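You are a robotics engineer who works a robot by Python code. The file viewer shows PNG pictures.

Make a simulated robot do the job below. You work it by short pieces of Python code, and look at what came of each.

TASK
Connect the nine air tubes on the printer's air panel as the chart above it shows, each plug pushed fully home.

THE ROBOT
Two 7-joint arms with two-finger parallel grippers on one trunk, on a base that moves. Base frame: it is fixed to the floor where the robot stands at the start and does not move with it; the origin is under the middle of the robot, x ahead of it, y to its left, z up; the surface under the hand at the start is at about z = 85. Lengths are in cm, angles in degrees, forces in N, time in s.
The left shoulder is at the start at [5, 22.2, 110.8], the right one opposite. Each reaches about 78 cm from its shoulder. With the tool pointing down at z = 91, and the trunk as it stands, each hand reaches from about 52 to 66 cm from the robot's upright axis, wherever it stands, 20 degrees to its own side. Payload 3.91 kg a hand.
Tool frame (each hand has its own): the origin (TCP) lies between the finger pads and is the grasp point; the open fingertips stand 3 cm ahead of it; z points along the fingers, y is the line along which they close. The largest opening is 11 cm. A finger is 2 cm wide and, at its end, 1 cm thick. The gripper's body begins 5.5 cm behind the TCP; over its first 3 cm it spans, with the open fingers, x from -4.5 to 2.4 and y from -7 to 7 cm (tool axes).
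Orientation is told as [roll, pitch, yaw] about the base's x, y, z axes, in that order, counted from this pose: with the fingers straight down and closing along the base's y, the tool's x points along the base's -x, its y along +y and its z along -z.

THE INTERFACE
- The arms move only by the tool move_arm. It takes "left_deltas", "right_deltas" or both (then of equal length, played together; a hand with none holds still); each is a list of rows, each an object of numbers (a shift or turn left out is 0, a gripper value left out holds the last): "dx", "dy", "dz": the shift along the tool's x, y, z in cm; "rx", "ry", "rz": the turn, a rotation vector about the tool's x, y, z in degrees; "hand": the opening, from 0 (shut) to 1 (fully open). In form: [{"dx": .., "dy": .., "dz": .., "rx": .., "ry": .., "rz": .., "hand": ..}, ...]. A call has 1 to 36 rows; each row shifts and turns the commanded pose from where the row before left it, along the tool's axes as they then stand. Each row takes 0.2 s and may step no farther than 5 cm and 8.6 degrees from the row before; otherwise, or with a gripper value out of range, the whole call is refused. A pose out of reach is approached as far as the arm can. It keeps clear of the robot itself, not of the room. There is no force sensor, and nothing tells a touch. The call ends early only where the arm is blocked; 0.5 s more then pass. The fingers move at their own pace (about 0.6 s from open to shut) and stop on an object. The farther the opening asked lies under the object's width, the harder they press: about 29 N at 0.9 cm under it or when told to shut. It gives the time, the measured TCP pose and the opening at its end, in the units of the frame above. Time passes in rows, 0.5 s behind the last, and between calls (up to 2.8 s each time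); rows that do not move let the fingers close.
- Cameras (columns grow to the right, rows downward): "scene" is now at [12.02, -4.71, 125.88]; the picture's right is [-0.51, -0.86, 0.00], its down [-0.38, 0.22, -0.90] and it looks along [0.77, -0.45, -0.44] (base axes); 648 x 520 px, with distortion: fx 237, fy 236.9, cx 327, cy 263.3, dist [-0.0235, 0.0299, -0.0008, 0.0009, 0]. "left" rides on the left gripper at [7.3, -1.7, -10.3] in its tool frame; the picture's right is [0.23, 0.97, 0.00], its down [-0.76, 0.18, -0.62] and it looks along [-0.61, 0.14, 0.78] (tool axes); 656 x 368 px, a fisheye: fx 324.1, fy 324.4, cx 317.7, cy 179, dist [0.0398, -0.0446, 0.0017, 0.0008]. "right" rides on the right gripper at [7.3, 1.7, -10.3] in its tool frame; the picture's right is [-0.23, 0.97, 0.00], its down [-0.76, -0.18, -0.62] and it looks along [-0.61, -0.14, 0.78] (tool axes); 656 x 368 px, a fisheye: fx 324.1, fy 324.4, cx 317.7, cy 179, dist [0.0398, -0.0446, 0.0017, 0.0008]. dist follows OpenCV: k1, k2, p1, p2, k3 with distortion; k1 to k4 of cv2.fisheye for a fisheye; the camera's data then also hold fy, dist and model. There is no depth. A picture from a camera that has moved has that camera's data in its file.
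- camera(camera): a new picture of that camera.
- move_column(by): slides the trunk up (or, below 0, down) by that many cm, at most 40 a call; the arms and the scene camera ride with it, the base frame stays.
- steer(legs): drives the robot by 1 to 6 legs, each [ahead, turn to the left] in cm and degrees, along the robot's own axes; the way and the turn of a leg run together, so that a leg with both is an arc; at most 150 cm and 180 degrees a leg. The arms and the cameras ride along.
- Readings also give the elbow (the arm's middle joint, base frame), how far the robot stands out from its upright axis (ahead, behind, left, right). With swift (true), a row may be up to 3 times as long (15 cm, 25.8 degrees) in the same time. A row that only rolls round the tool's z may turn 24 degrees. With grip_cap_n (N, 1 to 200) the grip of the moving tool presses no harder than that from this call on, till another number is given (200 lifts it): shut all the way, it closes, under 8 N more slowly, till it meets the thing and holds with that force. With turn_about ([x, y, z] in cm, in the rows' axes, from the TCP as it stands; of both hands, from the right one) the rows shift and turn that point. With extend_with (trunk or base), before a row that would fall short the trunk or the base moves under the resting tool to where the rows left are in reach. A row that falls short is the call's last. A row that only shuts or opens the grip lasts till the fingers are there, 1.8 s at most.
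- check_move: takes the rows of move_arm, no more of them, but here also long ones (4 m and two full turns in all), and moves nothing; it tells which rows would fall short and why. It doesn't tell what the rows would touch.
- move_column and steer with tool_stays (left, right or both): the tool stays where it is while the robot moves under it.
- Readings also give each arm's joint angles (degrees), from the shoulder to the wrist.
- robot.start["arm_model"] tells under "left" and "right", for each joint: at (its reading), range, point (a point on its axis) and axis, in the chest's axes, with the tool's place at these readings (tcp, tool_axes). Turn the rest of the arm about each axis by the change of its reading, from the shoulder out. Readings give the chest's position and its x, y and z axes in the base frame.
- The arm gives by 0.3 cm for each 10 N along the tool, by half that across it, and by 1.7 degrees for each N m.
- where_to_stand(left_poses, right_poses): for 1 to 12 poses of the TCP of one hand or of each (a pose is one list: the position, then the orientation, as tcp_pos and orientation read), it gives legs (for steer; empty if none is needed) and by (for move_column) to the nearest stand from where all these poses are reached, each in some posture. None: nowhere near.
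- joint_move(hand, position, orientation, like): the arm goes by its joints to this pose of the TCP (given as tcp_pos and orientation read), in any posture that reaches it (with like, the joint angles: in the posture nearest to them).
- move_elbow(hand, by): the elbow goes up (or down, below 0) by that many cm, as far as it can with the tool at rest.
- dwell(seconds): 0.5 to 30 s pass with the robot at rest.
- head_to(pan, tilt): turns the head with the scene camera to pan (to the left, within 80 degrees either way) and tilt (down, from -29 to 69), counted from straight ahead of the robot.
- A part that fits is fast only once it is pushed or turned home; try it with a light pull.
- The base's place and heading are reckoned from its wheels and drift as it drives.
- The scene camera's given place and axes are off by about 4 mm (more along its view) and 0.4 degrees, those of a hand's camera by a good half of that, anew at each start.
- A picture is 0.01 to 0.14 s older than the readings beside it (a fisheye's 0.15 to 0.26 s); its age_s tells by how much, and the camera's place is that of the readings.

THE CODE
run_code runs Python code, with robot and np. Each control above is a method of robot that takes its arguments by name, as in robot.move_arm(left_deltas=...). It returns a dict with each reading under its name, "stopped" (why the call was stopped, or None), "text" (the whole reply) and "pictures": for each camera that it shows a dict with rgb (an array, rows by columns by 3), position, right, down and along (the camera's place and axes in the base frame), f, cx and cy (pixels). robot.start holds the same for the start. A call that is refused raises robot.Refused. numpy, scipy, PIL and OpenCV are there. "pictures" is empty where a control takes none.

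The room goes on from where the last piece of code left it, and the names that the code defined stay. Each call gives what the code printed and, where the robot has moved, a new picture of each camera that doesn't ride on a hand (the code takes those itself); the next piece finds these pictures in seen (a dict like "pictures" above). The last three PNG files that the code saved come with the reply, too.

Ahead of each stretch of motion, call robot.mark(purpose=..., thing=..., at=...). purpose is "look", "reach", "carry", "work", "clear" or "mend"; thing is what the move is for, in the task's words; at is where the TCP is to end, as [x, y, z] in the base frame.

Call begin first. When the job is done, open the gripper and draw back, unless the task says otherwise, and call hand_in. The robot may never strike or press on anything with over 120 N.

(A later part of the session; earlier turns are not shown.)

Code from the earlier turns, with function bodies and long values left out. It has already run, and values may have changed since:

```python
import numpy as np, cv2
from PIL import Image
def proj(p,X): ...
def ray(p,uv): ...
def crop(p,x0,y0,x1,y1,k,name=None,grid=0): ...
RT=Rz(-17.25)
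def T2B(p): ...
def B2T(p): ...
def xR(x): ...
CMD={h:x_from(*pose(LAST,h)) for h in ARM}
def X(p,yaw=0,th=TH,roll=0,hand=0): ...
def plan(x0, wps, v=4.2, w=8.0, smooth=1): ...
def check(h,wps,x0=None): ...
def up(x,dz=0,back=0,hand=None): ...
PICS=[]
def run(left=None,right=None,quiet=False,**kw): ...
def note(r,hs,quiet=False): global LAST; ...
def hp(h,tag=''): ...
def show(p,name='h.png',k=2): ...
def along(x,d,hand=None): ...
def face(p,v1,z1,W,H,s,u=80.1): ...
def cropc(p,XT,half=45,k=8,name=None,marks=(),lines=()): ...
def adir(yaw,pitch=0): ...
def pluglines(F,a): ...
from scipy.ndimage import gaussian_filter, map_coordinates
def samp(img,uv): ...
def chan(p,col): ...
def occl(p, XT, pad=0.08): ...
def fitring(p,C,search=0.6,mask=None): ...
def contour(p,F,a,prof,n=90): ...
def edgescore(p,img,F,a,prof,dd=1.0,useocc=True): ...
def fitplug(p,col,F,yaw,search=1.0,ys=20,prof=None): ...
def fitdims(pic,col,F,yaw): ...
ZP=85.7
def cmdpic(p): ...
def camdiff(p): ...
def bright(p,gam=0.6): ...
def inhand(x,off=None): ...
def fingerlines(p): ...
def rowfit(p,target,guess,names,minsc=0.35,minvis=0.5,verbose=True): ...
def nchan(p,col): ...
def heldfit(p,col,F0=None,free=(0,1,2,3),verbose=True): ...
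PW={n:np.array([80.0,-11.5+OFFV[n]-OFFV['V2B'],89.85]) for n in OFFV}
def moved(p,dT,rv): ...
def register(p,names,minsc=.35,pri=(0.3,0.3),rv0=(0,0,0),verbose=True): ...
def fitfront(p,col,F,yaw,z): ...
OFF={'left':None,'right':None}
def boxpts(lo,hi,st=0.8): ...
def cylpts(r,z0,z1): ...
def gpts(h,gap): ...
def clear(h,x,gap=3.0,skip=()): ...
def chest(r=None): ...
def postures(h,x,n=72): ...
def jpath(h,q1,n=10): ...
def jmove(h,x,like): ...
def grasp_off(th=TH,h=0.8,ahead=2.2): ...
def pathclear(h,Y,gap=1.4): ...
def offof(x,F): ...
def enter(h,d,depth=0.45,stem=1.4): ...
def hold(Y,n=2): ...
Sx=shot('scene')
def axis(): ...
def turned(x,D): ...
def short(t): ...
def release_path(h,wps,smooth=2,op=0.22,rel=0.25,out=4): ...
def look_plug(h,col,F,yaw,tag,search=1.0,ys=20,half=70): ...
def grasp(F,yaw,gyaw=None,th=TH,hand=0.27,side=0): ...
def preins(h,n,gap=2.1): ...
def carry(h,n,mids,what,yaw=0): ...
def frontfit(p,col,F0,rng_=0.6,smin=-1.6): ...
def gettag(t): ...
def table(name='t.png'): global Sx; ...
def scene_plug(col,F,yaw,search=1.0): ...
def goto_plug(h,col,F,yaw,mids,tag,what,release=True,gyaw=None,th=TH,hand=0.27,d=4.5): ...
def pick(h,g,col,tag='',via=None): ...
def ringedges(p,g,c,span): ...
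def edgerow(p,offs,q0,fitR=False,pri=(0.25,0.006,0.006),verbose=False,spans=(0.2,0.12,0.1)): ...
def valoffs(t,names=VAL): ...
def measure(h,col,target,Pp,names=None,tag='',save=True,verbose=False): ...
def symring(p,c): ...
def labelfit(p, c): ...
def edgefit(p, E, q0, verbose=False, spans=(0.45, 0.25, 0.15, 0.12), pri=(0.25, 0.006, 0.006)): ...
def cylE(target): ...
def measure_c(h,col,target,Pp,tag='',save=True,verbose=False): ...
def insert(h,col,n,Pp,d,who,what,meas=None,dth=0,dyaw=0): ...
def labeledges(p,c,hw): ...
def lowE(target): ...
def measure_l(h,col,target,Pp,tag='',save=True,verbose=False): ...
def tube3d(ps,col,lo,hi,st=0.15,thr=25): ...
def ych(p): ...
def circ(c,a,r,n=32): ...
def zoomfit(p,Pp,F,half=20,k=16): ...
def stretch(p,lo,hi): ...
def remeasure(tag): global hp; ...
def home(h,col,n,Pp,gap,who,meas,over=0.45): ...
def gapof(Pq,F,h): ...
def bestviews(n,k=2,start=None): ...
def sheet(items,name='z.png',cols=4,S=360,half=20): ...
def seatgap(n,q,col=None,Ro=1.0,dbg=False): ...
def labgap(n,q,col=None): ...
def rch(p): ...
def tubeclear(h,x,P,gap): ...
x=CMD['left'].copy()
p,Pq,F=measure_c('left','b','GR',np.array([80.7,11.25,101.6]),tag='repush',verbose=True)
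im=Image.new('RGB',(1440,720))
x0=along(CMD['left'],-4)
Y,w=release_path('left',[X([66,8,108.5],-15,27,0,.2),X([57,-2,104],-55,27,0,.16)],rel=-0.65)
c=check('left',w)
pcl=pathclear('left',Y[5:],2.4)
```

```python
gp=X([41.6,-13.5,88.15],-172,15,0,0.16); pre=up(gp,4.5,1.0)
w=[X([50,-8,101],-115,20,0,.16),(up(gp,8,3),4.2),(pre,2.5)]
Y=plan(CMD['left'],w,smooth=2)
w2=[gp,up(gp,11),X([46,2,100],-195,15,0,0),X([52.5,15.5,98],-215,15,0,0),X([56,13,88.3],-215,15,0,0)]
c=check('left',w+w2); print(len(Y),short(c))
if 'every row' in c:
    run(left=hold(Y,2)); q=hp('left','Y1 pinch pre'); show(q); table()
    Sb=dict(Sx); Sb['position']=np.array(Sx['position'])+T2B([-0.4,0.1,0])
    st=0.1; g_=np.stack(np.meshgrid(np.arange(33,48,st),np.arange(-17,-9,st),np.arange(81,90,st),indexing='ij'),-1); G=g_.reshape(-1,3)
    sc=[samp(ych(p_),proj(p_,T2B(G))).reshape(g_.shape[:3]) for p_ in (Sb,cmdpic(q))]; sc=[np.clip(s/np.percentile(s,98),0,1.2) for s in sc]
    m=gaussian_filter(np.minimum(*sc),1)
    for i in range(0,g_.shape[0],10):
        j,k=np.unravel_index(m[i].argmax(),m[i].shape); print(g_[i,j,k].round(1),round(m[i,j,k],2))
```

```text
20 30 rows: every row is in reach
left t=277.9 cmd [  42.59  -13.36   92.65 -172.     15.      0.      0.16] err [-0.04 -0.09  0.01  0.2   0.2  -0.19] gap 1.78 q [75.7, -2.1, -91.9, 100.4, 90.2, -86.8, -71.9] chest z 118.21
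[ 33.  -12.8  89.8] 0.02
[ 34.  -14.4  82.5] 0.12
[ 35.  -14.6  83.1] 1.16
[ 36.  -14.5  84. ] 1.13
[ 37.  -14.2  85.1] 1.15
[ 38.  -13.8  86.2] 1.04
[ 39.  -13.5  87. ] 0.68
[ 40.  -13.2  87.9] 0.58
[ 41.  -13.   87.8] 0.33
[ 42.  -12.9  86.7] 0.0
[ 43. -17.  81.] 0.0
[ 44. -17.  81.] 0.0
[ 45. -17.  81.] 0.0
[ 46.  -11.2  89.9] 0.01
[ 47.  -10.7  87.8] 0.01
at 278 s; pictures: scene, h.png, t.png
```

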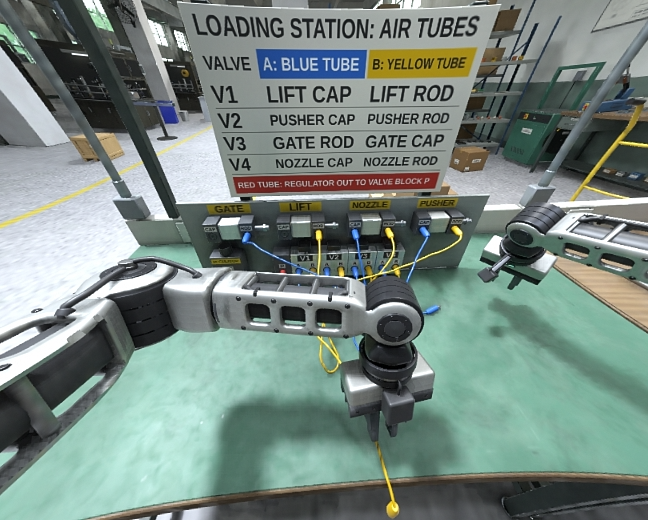

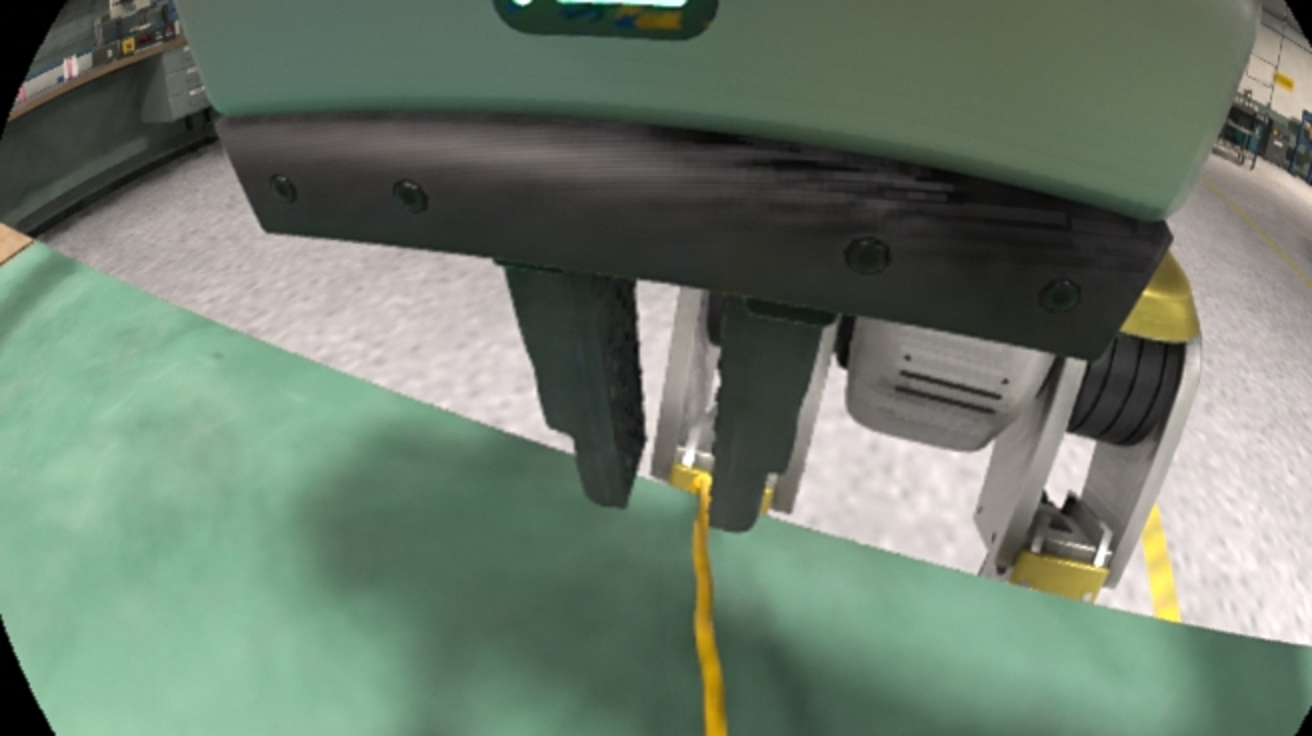

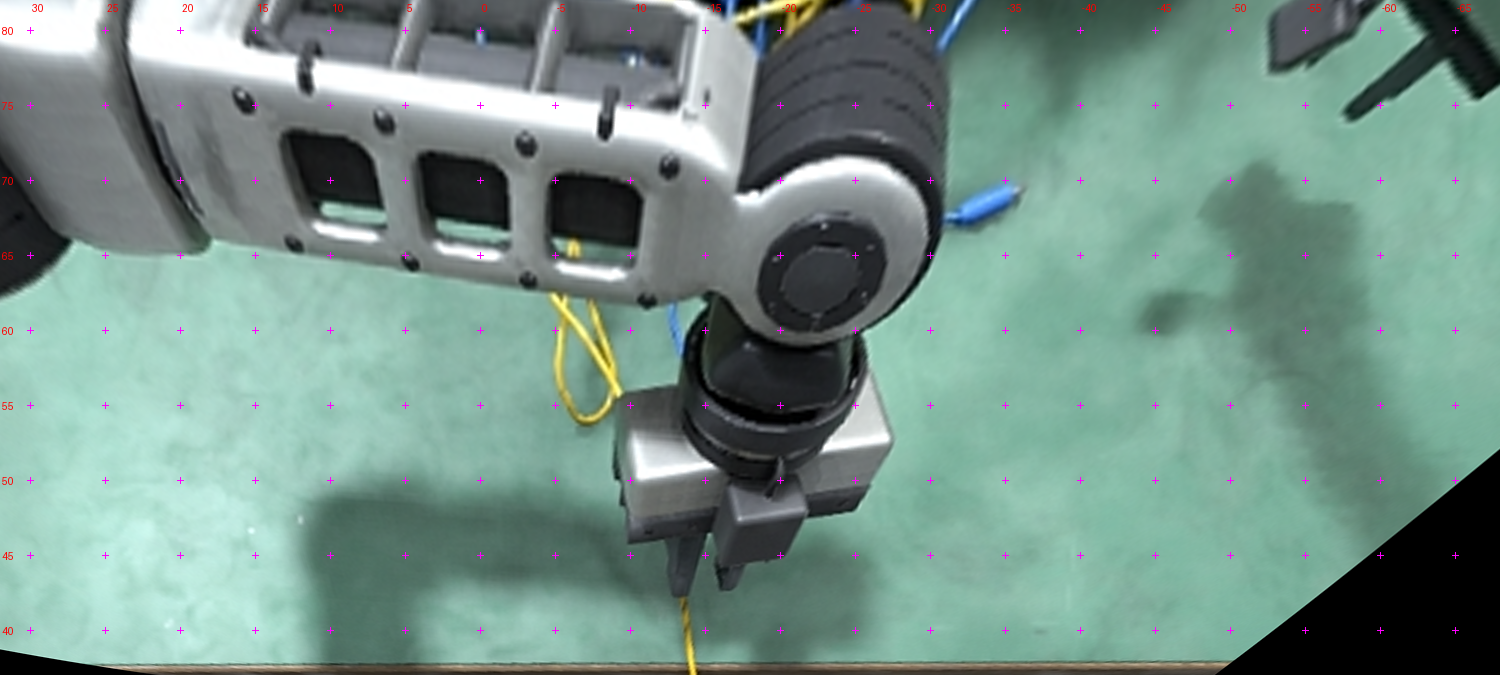

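```python
qc=cmdpic(q); Ych=ych(qc); O=B2T(np.array(qc['position'])); pts_=[]
for row in range(2,115,8):
    seg=Ych[row,285:320]; c_=285+(np.arange(35)*seg**2).sum()/(seg**2).sum(); wd=seg.sum()/seg.max()
    r_=ray(qc,np.array([[c_,row]]))[0]@RT
    # on a line rising 0.25 per cm from the table edge
    s=(85.25+0.25*(O[0]-37.4)-O[2])/(r_[2]-0.25*r_[0]); P_=O+r_*s; pts_.append(P_); print(row,P_.round(2),'dia %.2f'%(wd*s/324))
pts_=np.array(pts_); cf=np.polyfit(pts_[:,0],pts_[:,1],2); ut=40.6; vt=np.polyval(cf,ut); yw=np.degrees(np.arctan(np.polyval(np.polyder(cf),ut)))-180; print(vt,yw)
gp=X([ut,vt,85.35],yw,15,0,0.16); gp[:3]-=xR(gp)[:,2]*3; print(gp)
if abs(vt+13.4)<0.8 and abs(yw+167)<12:
    Y=plan(CMD['left'],[(up(gp,2.5,0.4),3),(gp,1.5)],smooth=1); cl=gp.copy(); cl[6]=0.015
    run(left=np.vstack([Y,gp,cl,cl])); q=hp('left','Y1 pinch'); show(q)
```

```text
2 [ 46.15 -10.77  87.44] dia 0.44
10 [ 45.76 -10.94  87.34] dia 0.40
18 [ 45.34 -11.09  87.23] dia 0.40
26 [ 44.9  -11.24  87.12] dia 0.41
34 [ 44.45 -11.42  87.01] dia 0.41
42 [ 44.01 -11.66  86.9 ] dia 0.43
50 [ 43.53 -11.88  86.78] dia 0.41
58 [ 43.02 -12.08  86.65] dia 0.40
66 [ 42.45 -12.24  86.51] dia 0.38
74 [ 41.86 -12.42  86.36] dia 0.38
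82 [ 41.26 -12.67  86.22] dia 0.39
90 [ 40.63 -12.93  86.06] dia 0.39
98 [ 39.94 -13.18  85.89] dia 0.39
106 [ 39.15 -13.34  85.69] dia 0.45
114 [ 38.32 -13.54  85.48] dia 0.34
-12.900698250311901 -162.00138512978907
[  41.33846042  -12.66077765   88.24777748 -162.00138513   15.            0.            0.16      ]
left t=279.8 cmd [  41.34  -12.66   88.25 -162.     15.      0.      0.02] err [-0.13 -0.13  0.06  0.1  -0.1  -0.19] gap 0.31 q [72.3, 0.5, -96.8, 103.5, 84.4, -80.5, -61.3] chest z 117.83
at 280 s; pictures: scene, h.png
```

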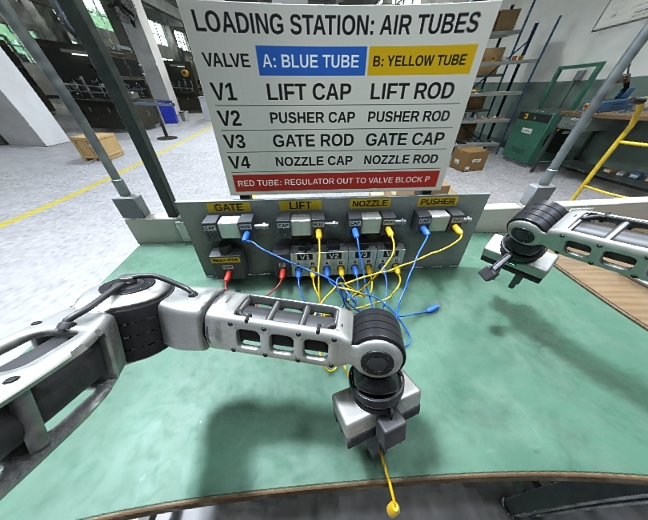

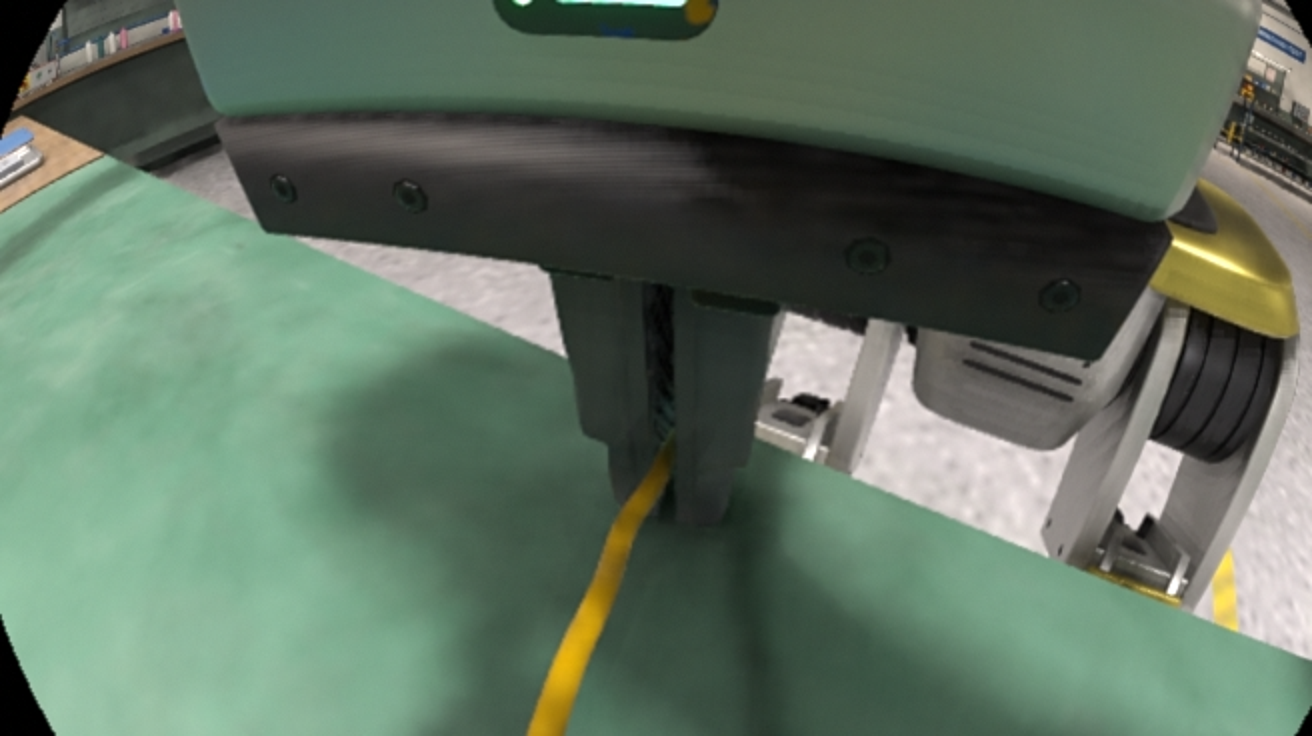

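```python
x=CMD['left'].copy(); hd=0.015
w=[(up(x,9.5,0.3),2.5),(X([45,-3,99.5],-185,15,0,hd),3.2),(X([52,13,98.5],-212,15,0,hd),3.2)]
Y=plan(x,w,smooth=2); c=check('left',w+[X([56,11,88.3],-212,15,0,hd)]); print(len(Y),pathclear('left',Y),short(c))
if 'every row' in c:
    robot.mark(purpose='mend',thing='yellow tube: lay its plug back on the table',at=list(T2B([56,11,88.3])))
    run(left=hold(Y,2)); q=hp('left','Y1 tow'); show(q); table()
```

```text
16 (11.93, 'GR', 15) 16 rows: every row is in reach
left t=283.3 cmd [  52.     13.     98.5  -212.     15.      0.      0.02] err [ 0.07 -0.04  0.07  0.05  0.3   0.  ] gap 0.29 q [85.3, 41.0, -87.0, 114.1, 96.4, -103.3, -140.3] chest z 118.13
at 284 s; pictures: scene, h.png, t.png
```

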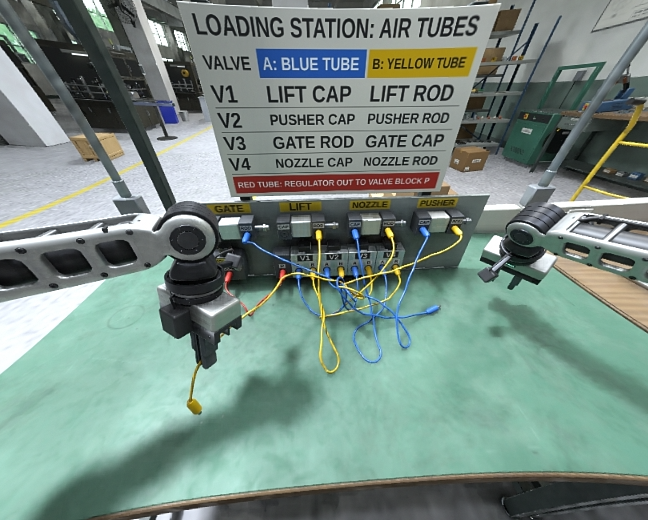

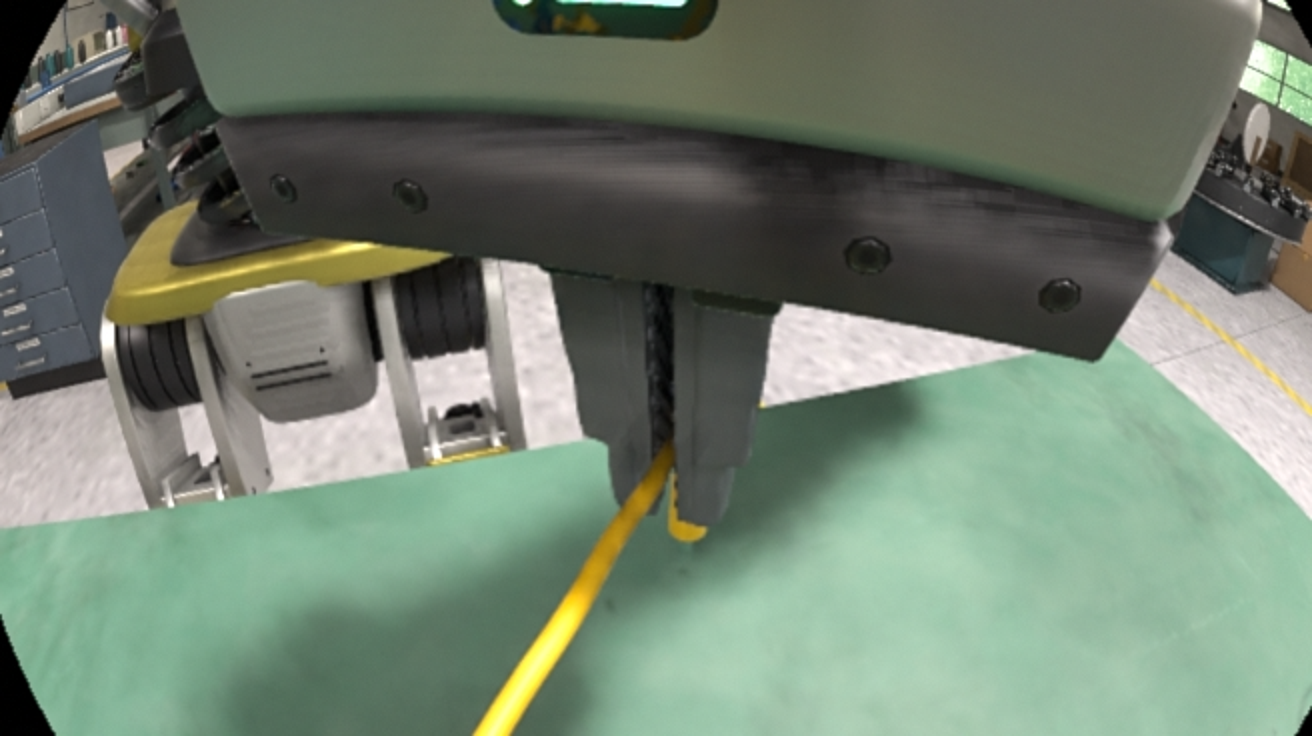

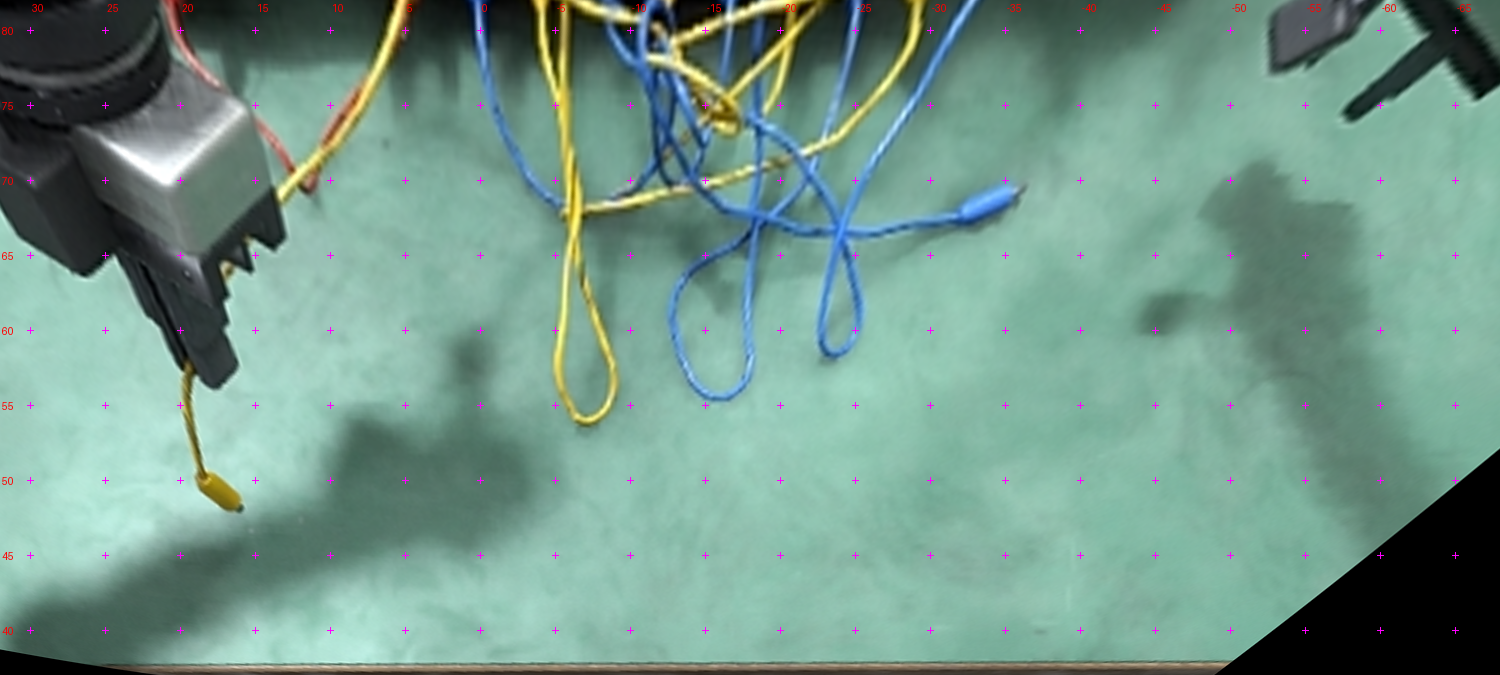

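```python
x=CMD['left'].copy()
w=[(X([52.3,13,97.0],-210,15,0,hd),1.5),(X([55.3,12.9,95.2],-204,15,0,hd),1.8),(X([57.0,12.8,92.2],-200,15,0,hd),1.8),(X([58.4,12.6,88.4],-198,15,0,hd),1.8)]
Y=plan(x,w,smooth=2); c=check('left',w); print(len(Y),pathclear('left',Y),short(c))
if 'every row' in c:
    op=Y[-1].copy(); op[6]=0.25
    run(left=np.vstack([Y,Y[-1],op,op,op])); q=hp('left','Y1 laid'); show(q); table()
```

```text
11 (3.84, 'GR', 9) 8 rows: every row is in reach
left t=286.8 cmd [  58.4    12.6    88.4  -198.     15.      0.      0.25] err [-0.    0.08  0.14  0.32  0.3  -0.1 ] gap 2.7 q [75.3, 34.2, -90.8, 92.9, 86.8, -93.7, -140.9] chest z 118.13
at 287 s; pictures: scene, h.png, t.png
```

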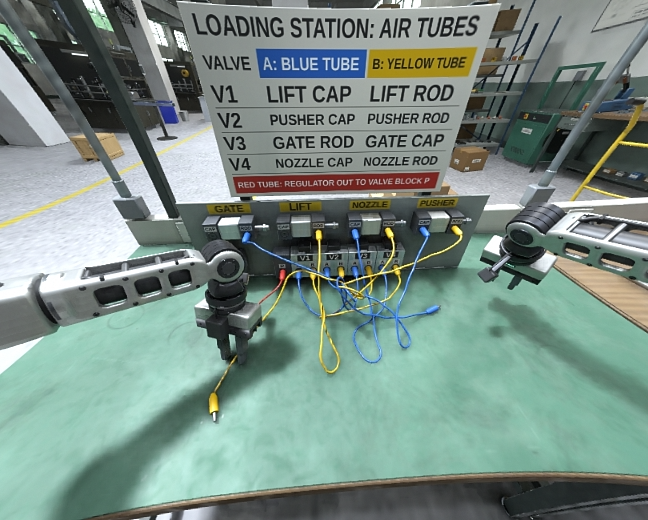

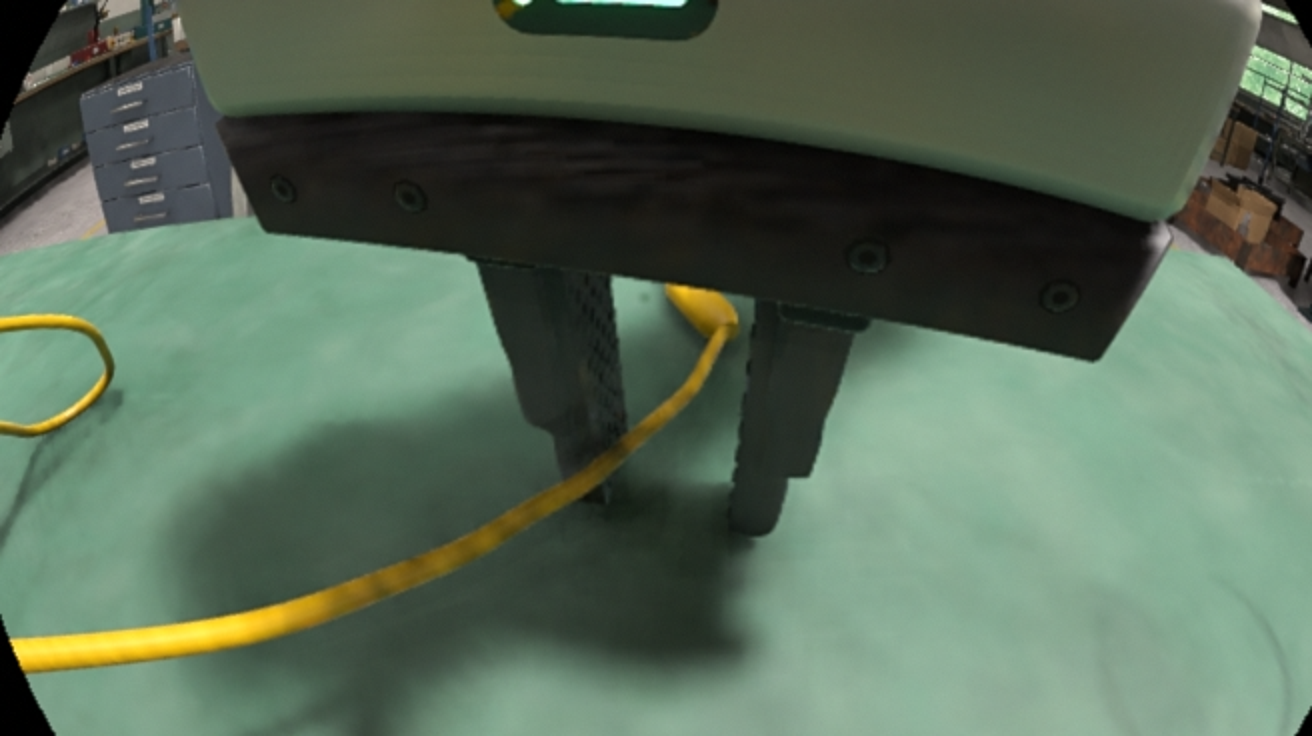

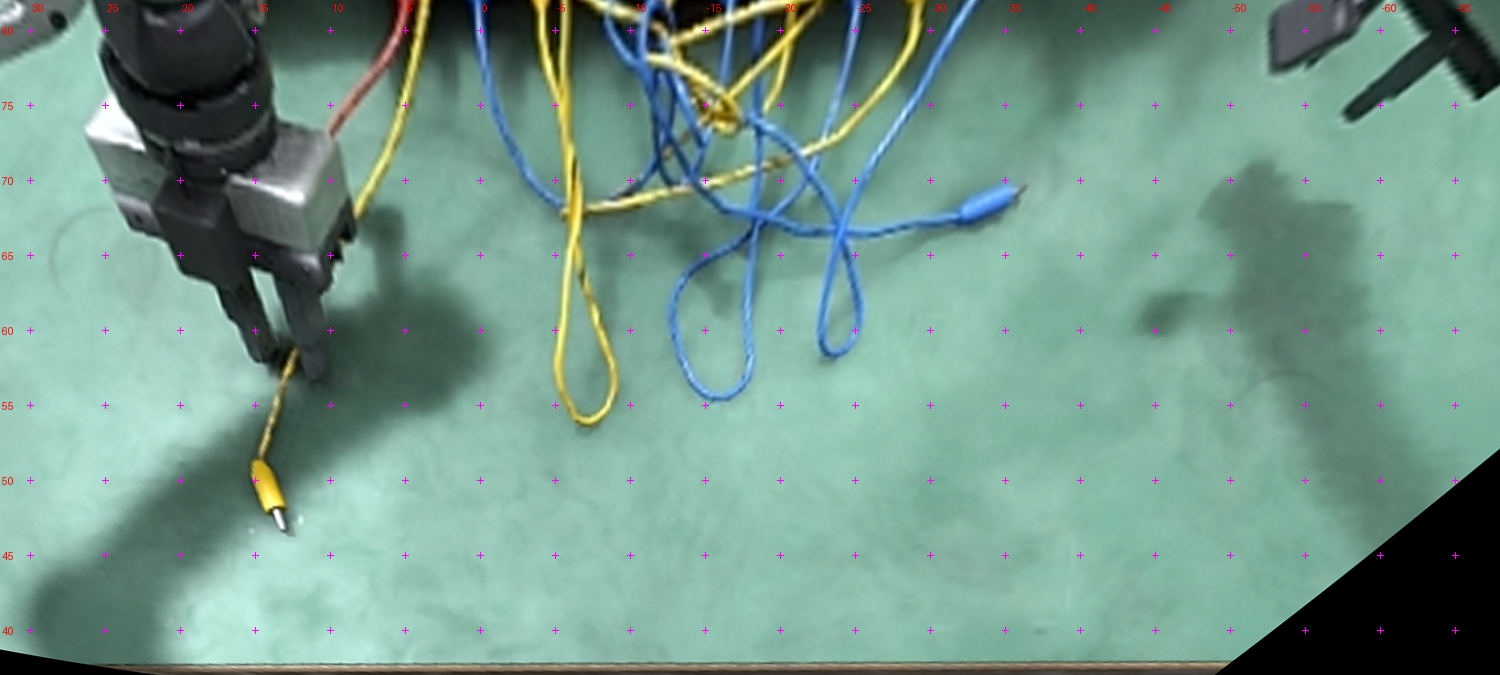

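```python
FY1,yY1=scene_plug('y',[47.9,13.6],202); FY1=np.array([FY1[0]-0.45,FY1[1],ZP]); yY1-=360
g=grasp(FY1,yY1,-170,27,0.28); pre=up(g,2.6,2.8)
w=[(X([55.5,13.7,89.5],-185,22,0,.28),2.5),(pre,2.0)]
Y=plan(CMD['left'],w,smooth=2); c=check('left',w+[g]); print(len(Y),pathclear('left',Y),short(c),pre)
if 'every row' in c:
    robot.mark(purpose='reach',thing='yellow tube plug for GATE CAP',at=list(T2B(g[:3])))
    run(left=hold(Y,3)); table(); F_,y_=scene_plug('y',FY1+[.45,0,0],yY1,search=2.0); res=look_plug('left','y',F_-[.45,0,0],y_,'Y1b',search=.8,ys=20)
```

```text
scene [48.24 13.7  85.85] 201.2 7.5
7 (3.84, 'GR', 0) 5 rows: every row is in reach [  53.09148084   14.96526245   90.66701007 -170.           27.            0.            0.28      ]
left t=288.7 cmd [  53.09   14.97   90.67 -170.     27.      0.      0.28] err [ 0.04  0.06  0.14  0.06 -0.2  -0.18] gap 2.97 q [73.7, 44.3, -87.8, 99.3, 100.7, -95.4, -117.1] chest z 118.04
scene [48.34 13.65 85.85] -157.0 7.1
plug [47.83 13.9  85.7 ] -157.6 6.31 camdiff (array([ 0.03, -0.04, -0.  ]), array([ 0.35, -0.2 ,  0.01]))
at 289 s; pictures: scene, t.png, h.png, c.png
```

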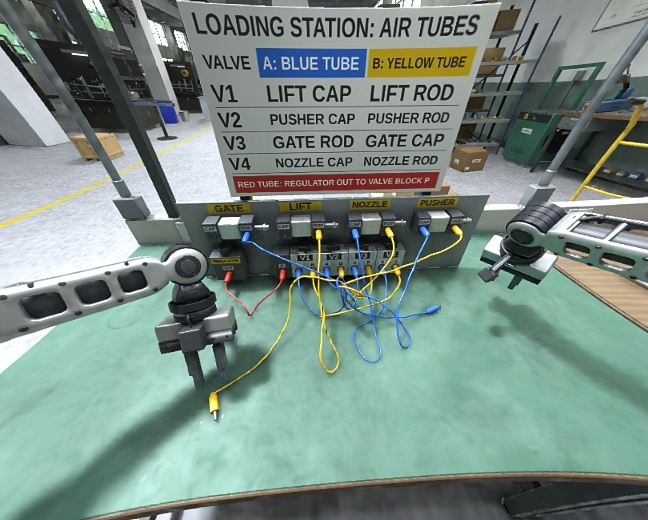

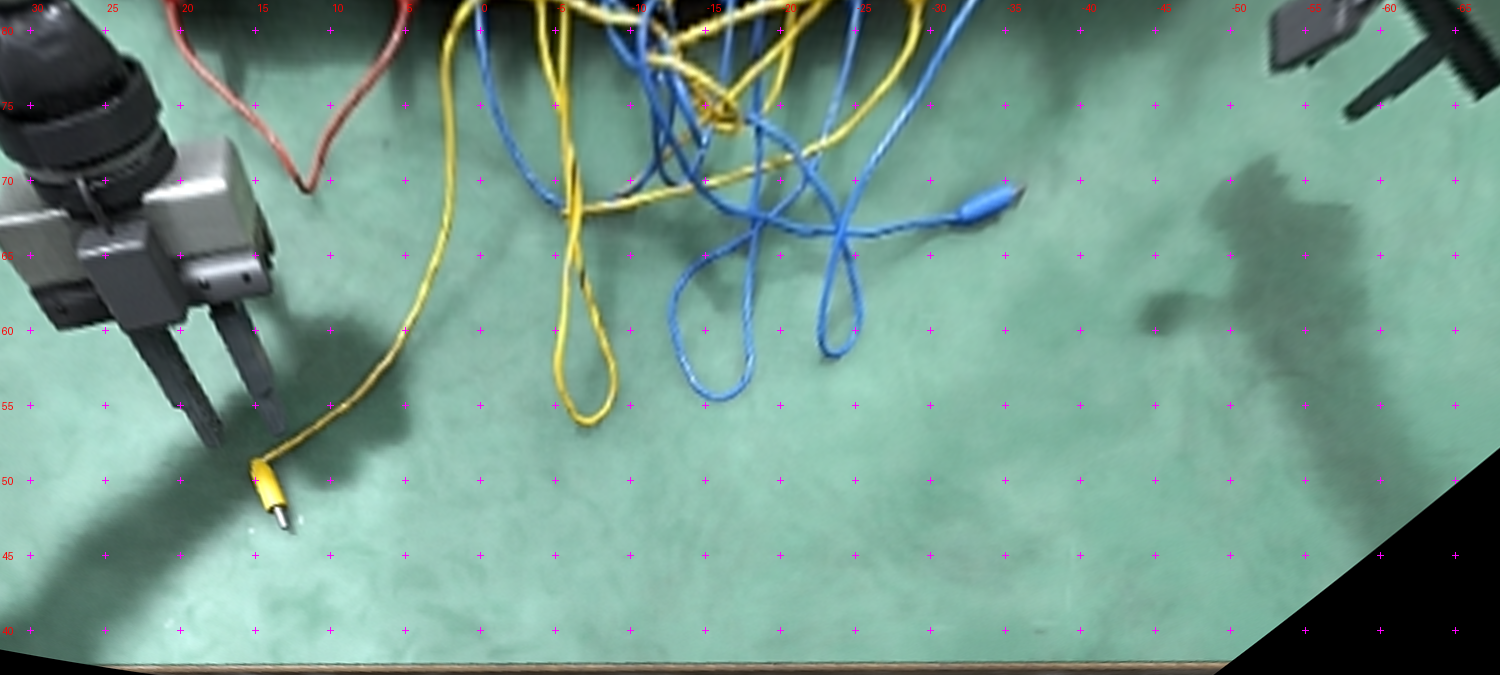

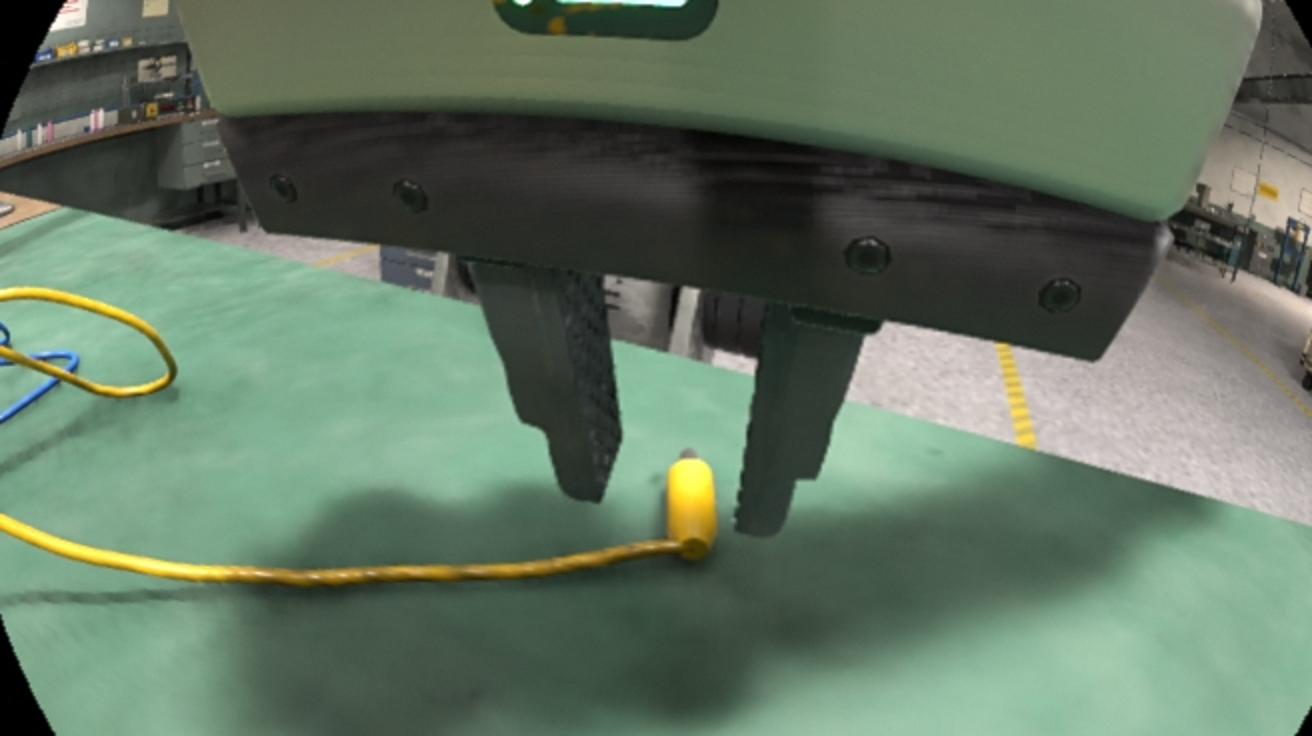

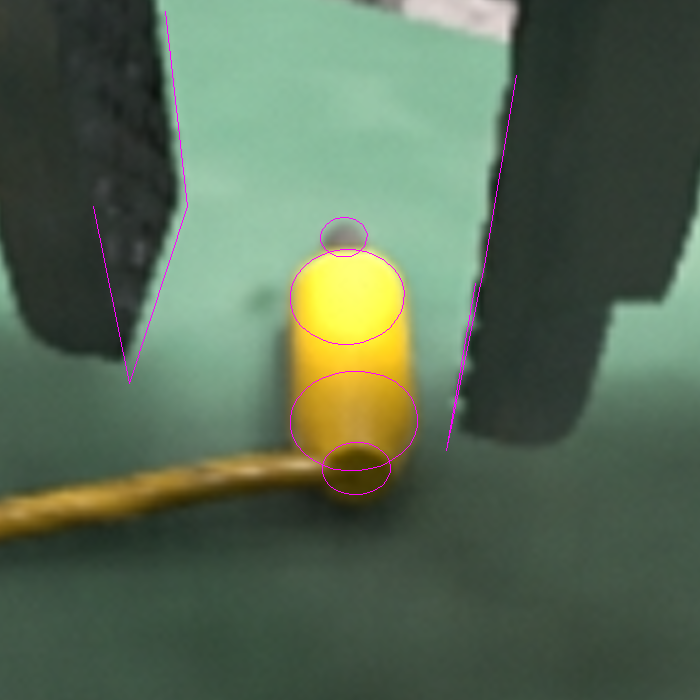

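```python
FY1,yY1=res
g=grasp(FY1+0.05*adir(yY1),yY1,-160,27,0.27)
ok=pick('left',g,'y','Y1b',via=up(g,1.8,0.2))
if ok:
    x=CMD['left'].copy()
    mids=[(up(x,5,1.0),2.5),X([53,13,103],-140,27,0,0),X([55,12,107],-75,27,0,0),X([66,18,106],-12,27,0,0)]
    ok=carry('left','GC',mids,'yellow tube plug to GATE CAP')
    if ok: p,Pp,F=measure_c('left','y','GC',PW['GC'],tag='pre',verbose=True); show(p); zoomfit(p,Pp,F); table()
```

```text
left t=290.4 cmd [  50.26   14.86   88.07 -160.     27.      0.      0.  ] err [-0.02  0.05  0.14  0.1   0.   -0.09] gap 1.25 q [70.8, 49.5, -90.0, 105.7, 99.9, -87.0, -107.7] chest z 117.82
camdiff [0.08 0.2  0.13] [ 0.05 -0.3   0.23]
OFF [-1.38 -0.03  3.47] along 0.13 ok True
28 (2.55, 'cylG', 27) 25 rows: every row is in reach
left t=296.3 cmd [ 75.25  19.38 104.32   0.    27.     0.     0.  ] err [-0.12 -0.01  0.14  0.1   0.    0.09] gap 1.25 q [93.4, 42.6, -88.4, 87.9, 73.6, -74.7, 45.1] chest z 117.87
{np.str_('GC'): 6, np.str_('GR'): 36, np.str_('LC'): 36, np.str_('LR'): 0, np.str_('NC'): 0, np.str_('NR'): 0, np.str_('PC'): 0, np.str_('PR'): 0} med 0.40 yaw 0.21 slope -0.28
pre camdiff [ 0.01 -0.17  0.01] [0.12 0.15 0.16] port [ 80.28  19.5  101.68] port-plug [ 2.262  0.116 -0.173] off [-1.35  0.01  3.46] res 0.07
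at 296 s; pictures: scene, h.png, z.png, t.png
```

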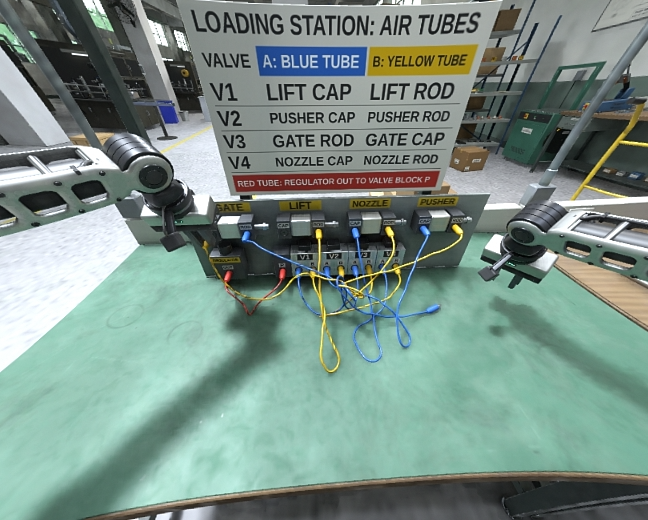

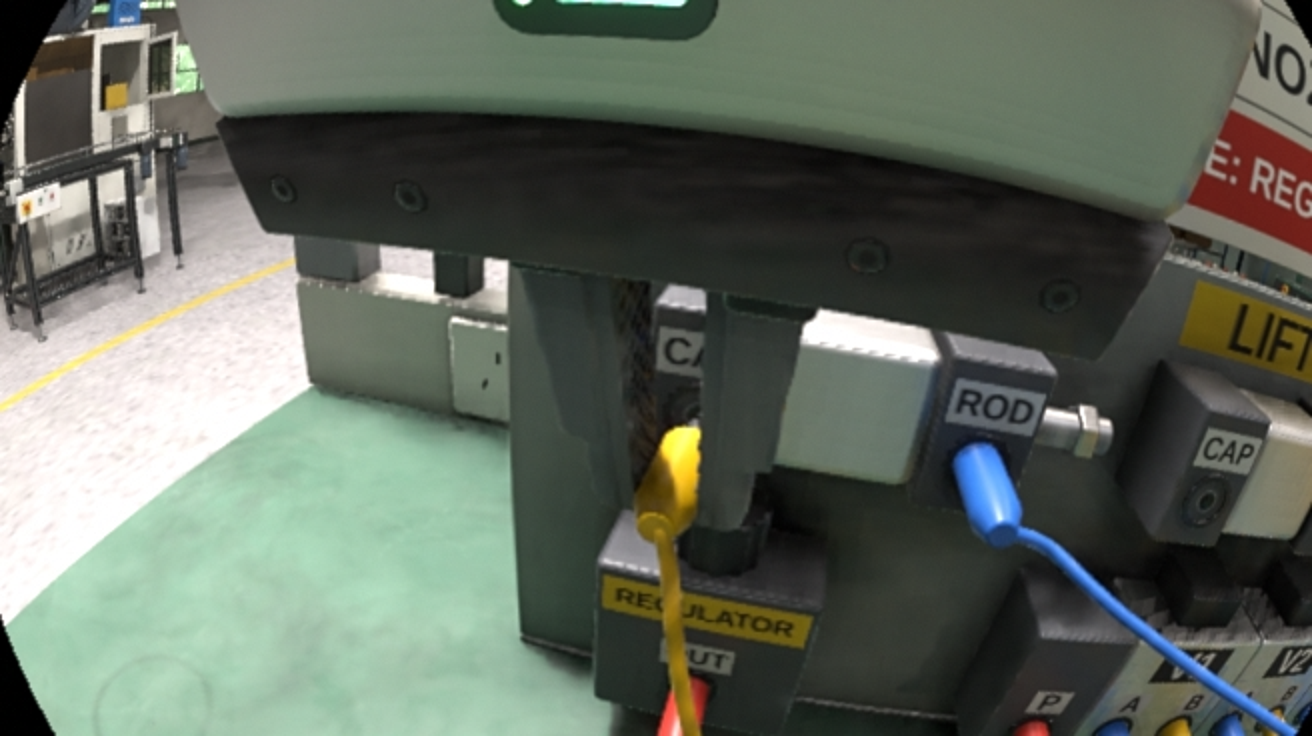

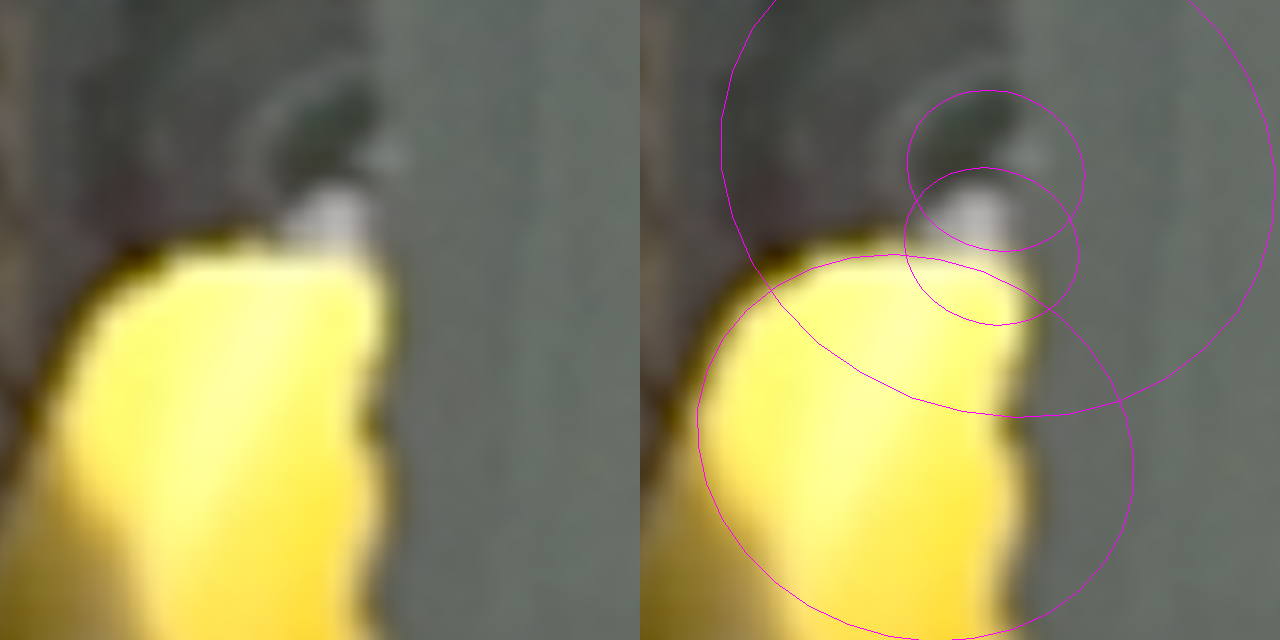

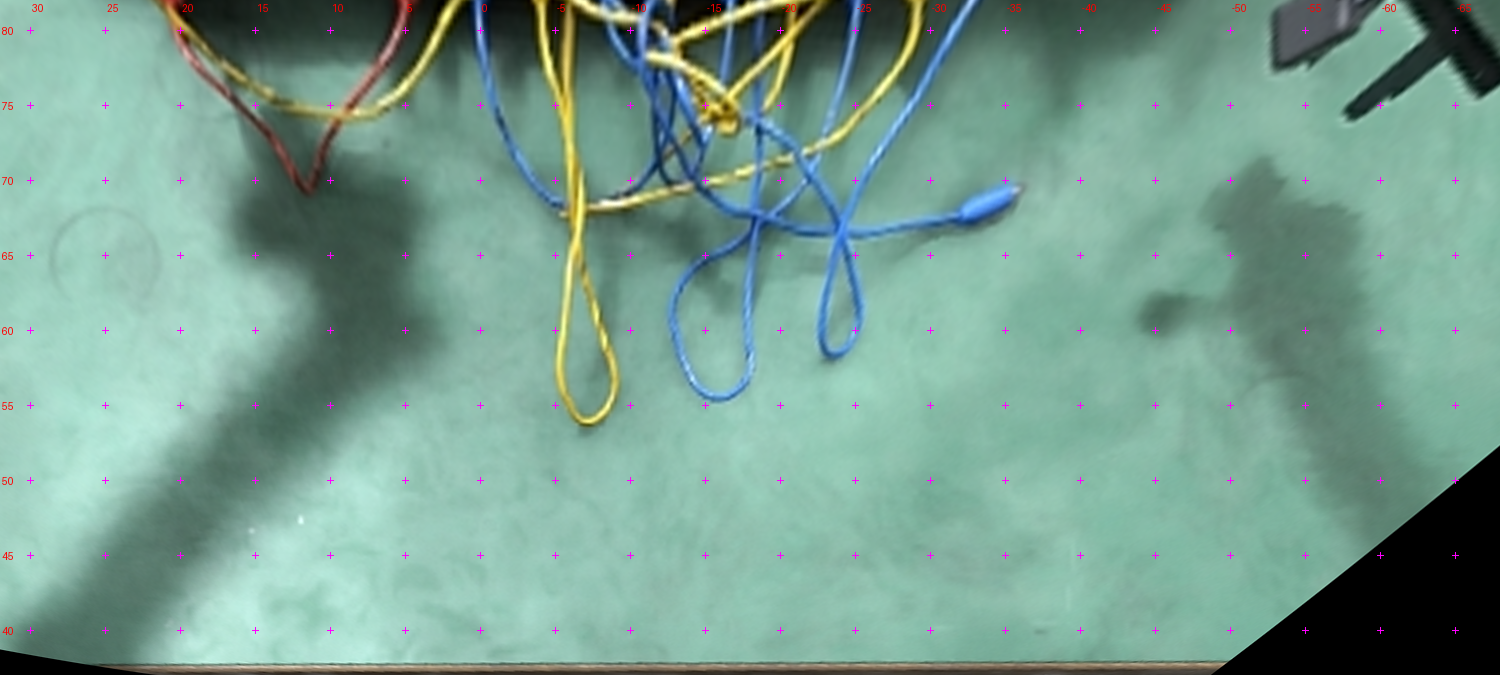

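```python
ok,Pq,F=insert('left','y','GC',Pp,(Pp-F)+[0,0,0.06],'Y1','push yellow plug into GATE CAP',meas=measure_c); table()
print(ok); show(PICS[-1])
for n in ('GR',):
    for q in PICS[-3:]: print(n,q['tag'],np.round(labgap(n,q),2))
```

```text
left t=297.7 cmd [ 76.71  19.49 104.2    0.    27.     0.     0.  ] err [-0.12 -0.06  0.15  0.24 -0.4   0.18] gap 1.25 q [93.0, 40.5, -88.1, 83.4, 74.0, -74.2, 42.6] chest z 117.87
enter camdiff [-0.25 -0.09  0.06] [0.12 0.47 0.22] port [ 80.45  19.47 101.67] port-plug [ 0.942 -0.03  -0.071] off [-1.37  0.    3.47] res 0.12
left t=298.7 cmd [ 78.1   19.49 104.2    0.    27.     0.     0.  ] err [-0.55 -0.01  0.08  0.24 -1.    0.18] gap 1.25 q [92.8, 38.4, -87.8, 79.2, 74.9, -74.3, 40.3] chest z 117.9
left t=299.4 cmd [ 77.07  19.49 104.2    0.    27.     0.     0.  ] err [ 0.4  -0.1   0.19  0.2   0.5   0.09] gap 1.25 q [92.6, 39.8, -87.6, 81.9, 73.4, -73.4, 41.9] chest z 117.94
pull camdiff [ 0.31  0.06 -0.01] [ 0.07 -0.26  0.18] port [ 79.85  19.5  101.69] port-plug [ 0.017  0.005 -0.044] off [-1.34  0.01  3.45] res 0.12
push err -0.55 pull err 0.40 gap -0.06 HOME
True
GR GC pre [-0.03  0.08 -0.09 -0.39 -0.54 12.   12.   14.  ]
GR GC enter [-0.01  0.06 -0.06 -0.44 -0.58 12.   12.   28.  ]
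GR GC pull [ 0.04  0.17 -0.04 -0.46 -0.61 12.   12.   28.  ]
at 299 s; pictures: scene, c.png, t.png, h.png
```

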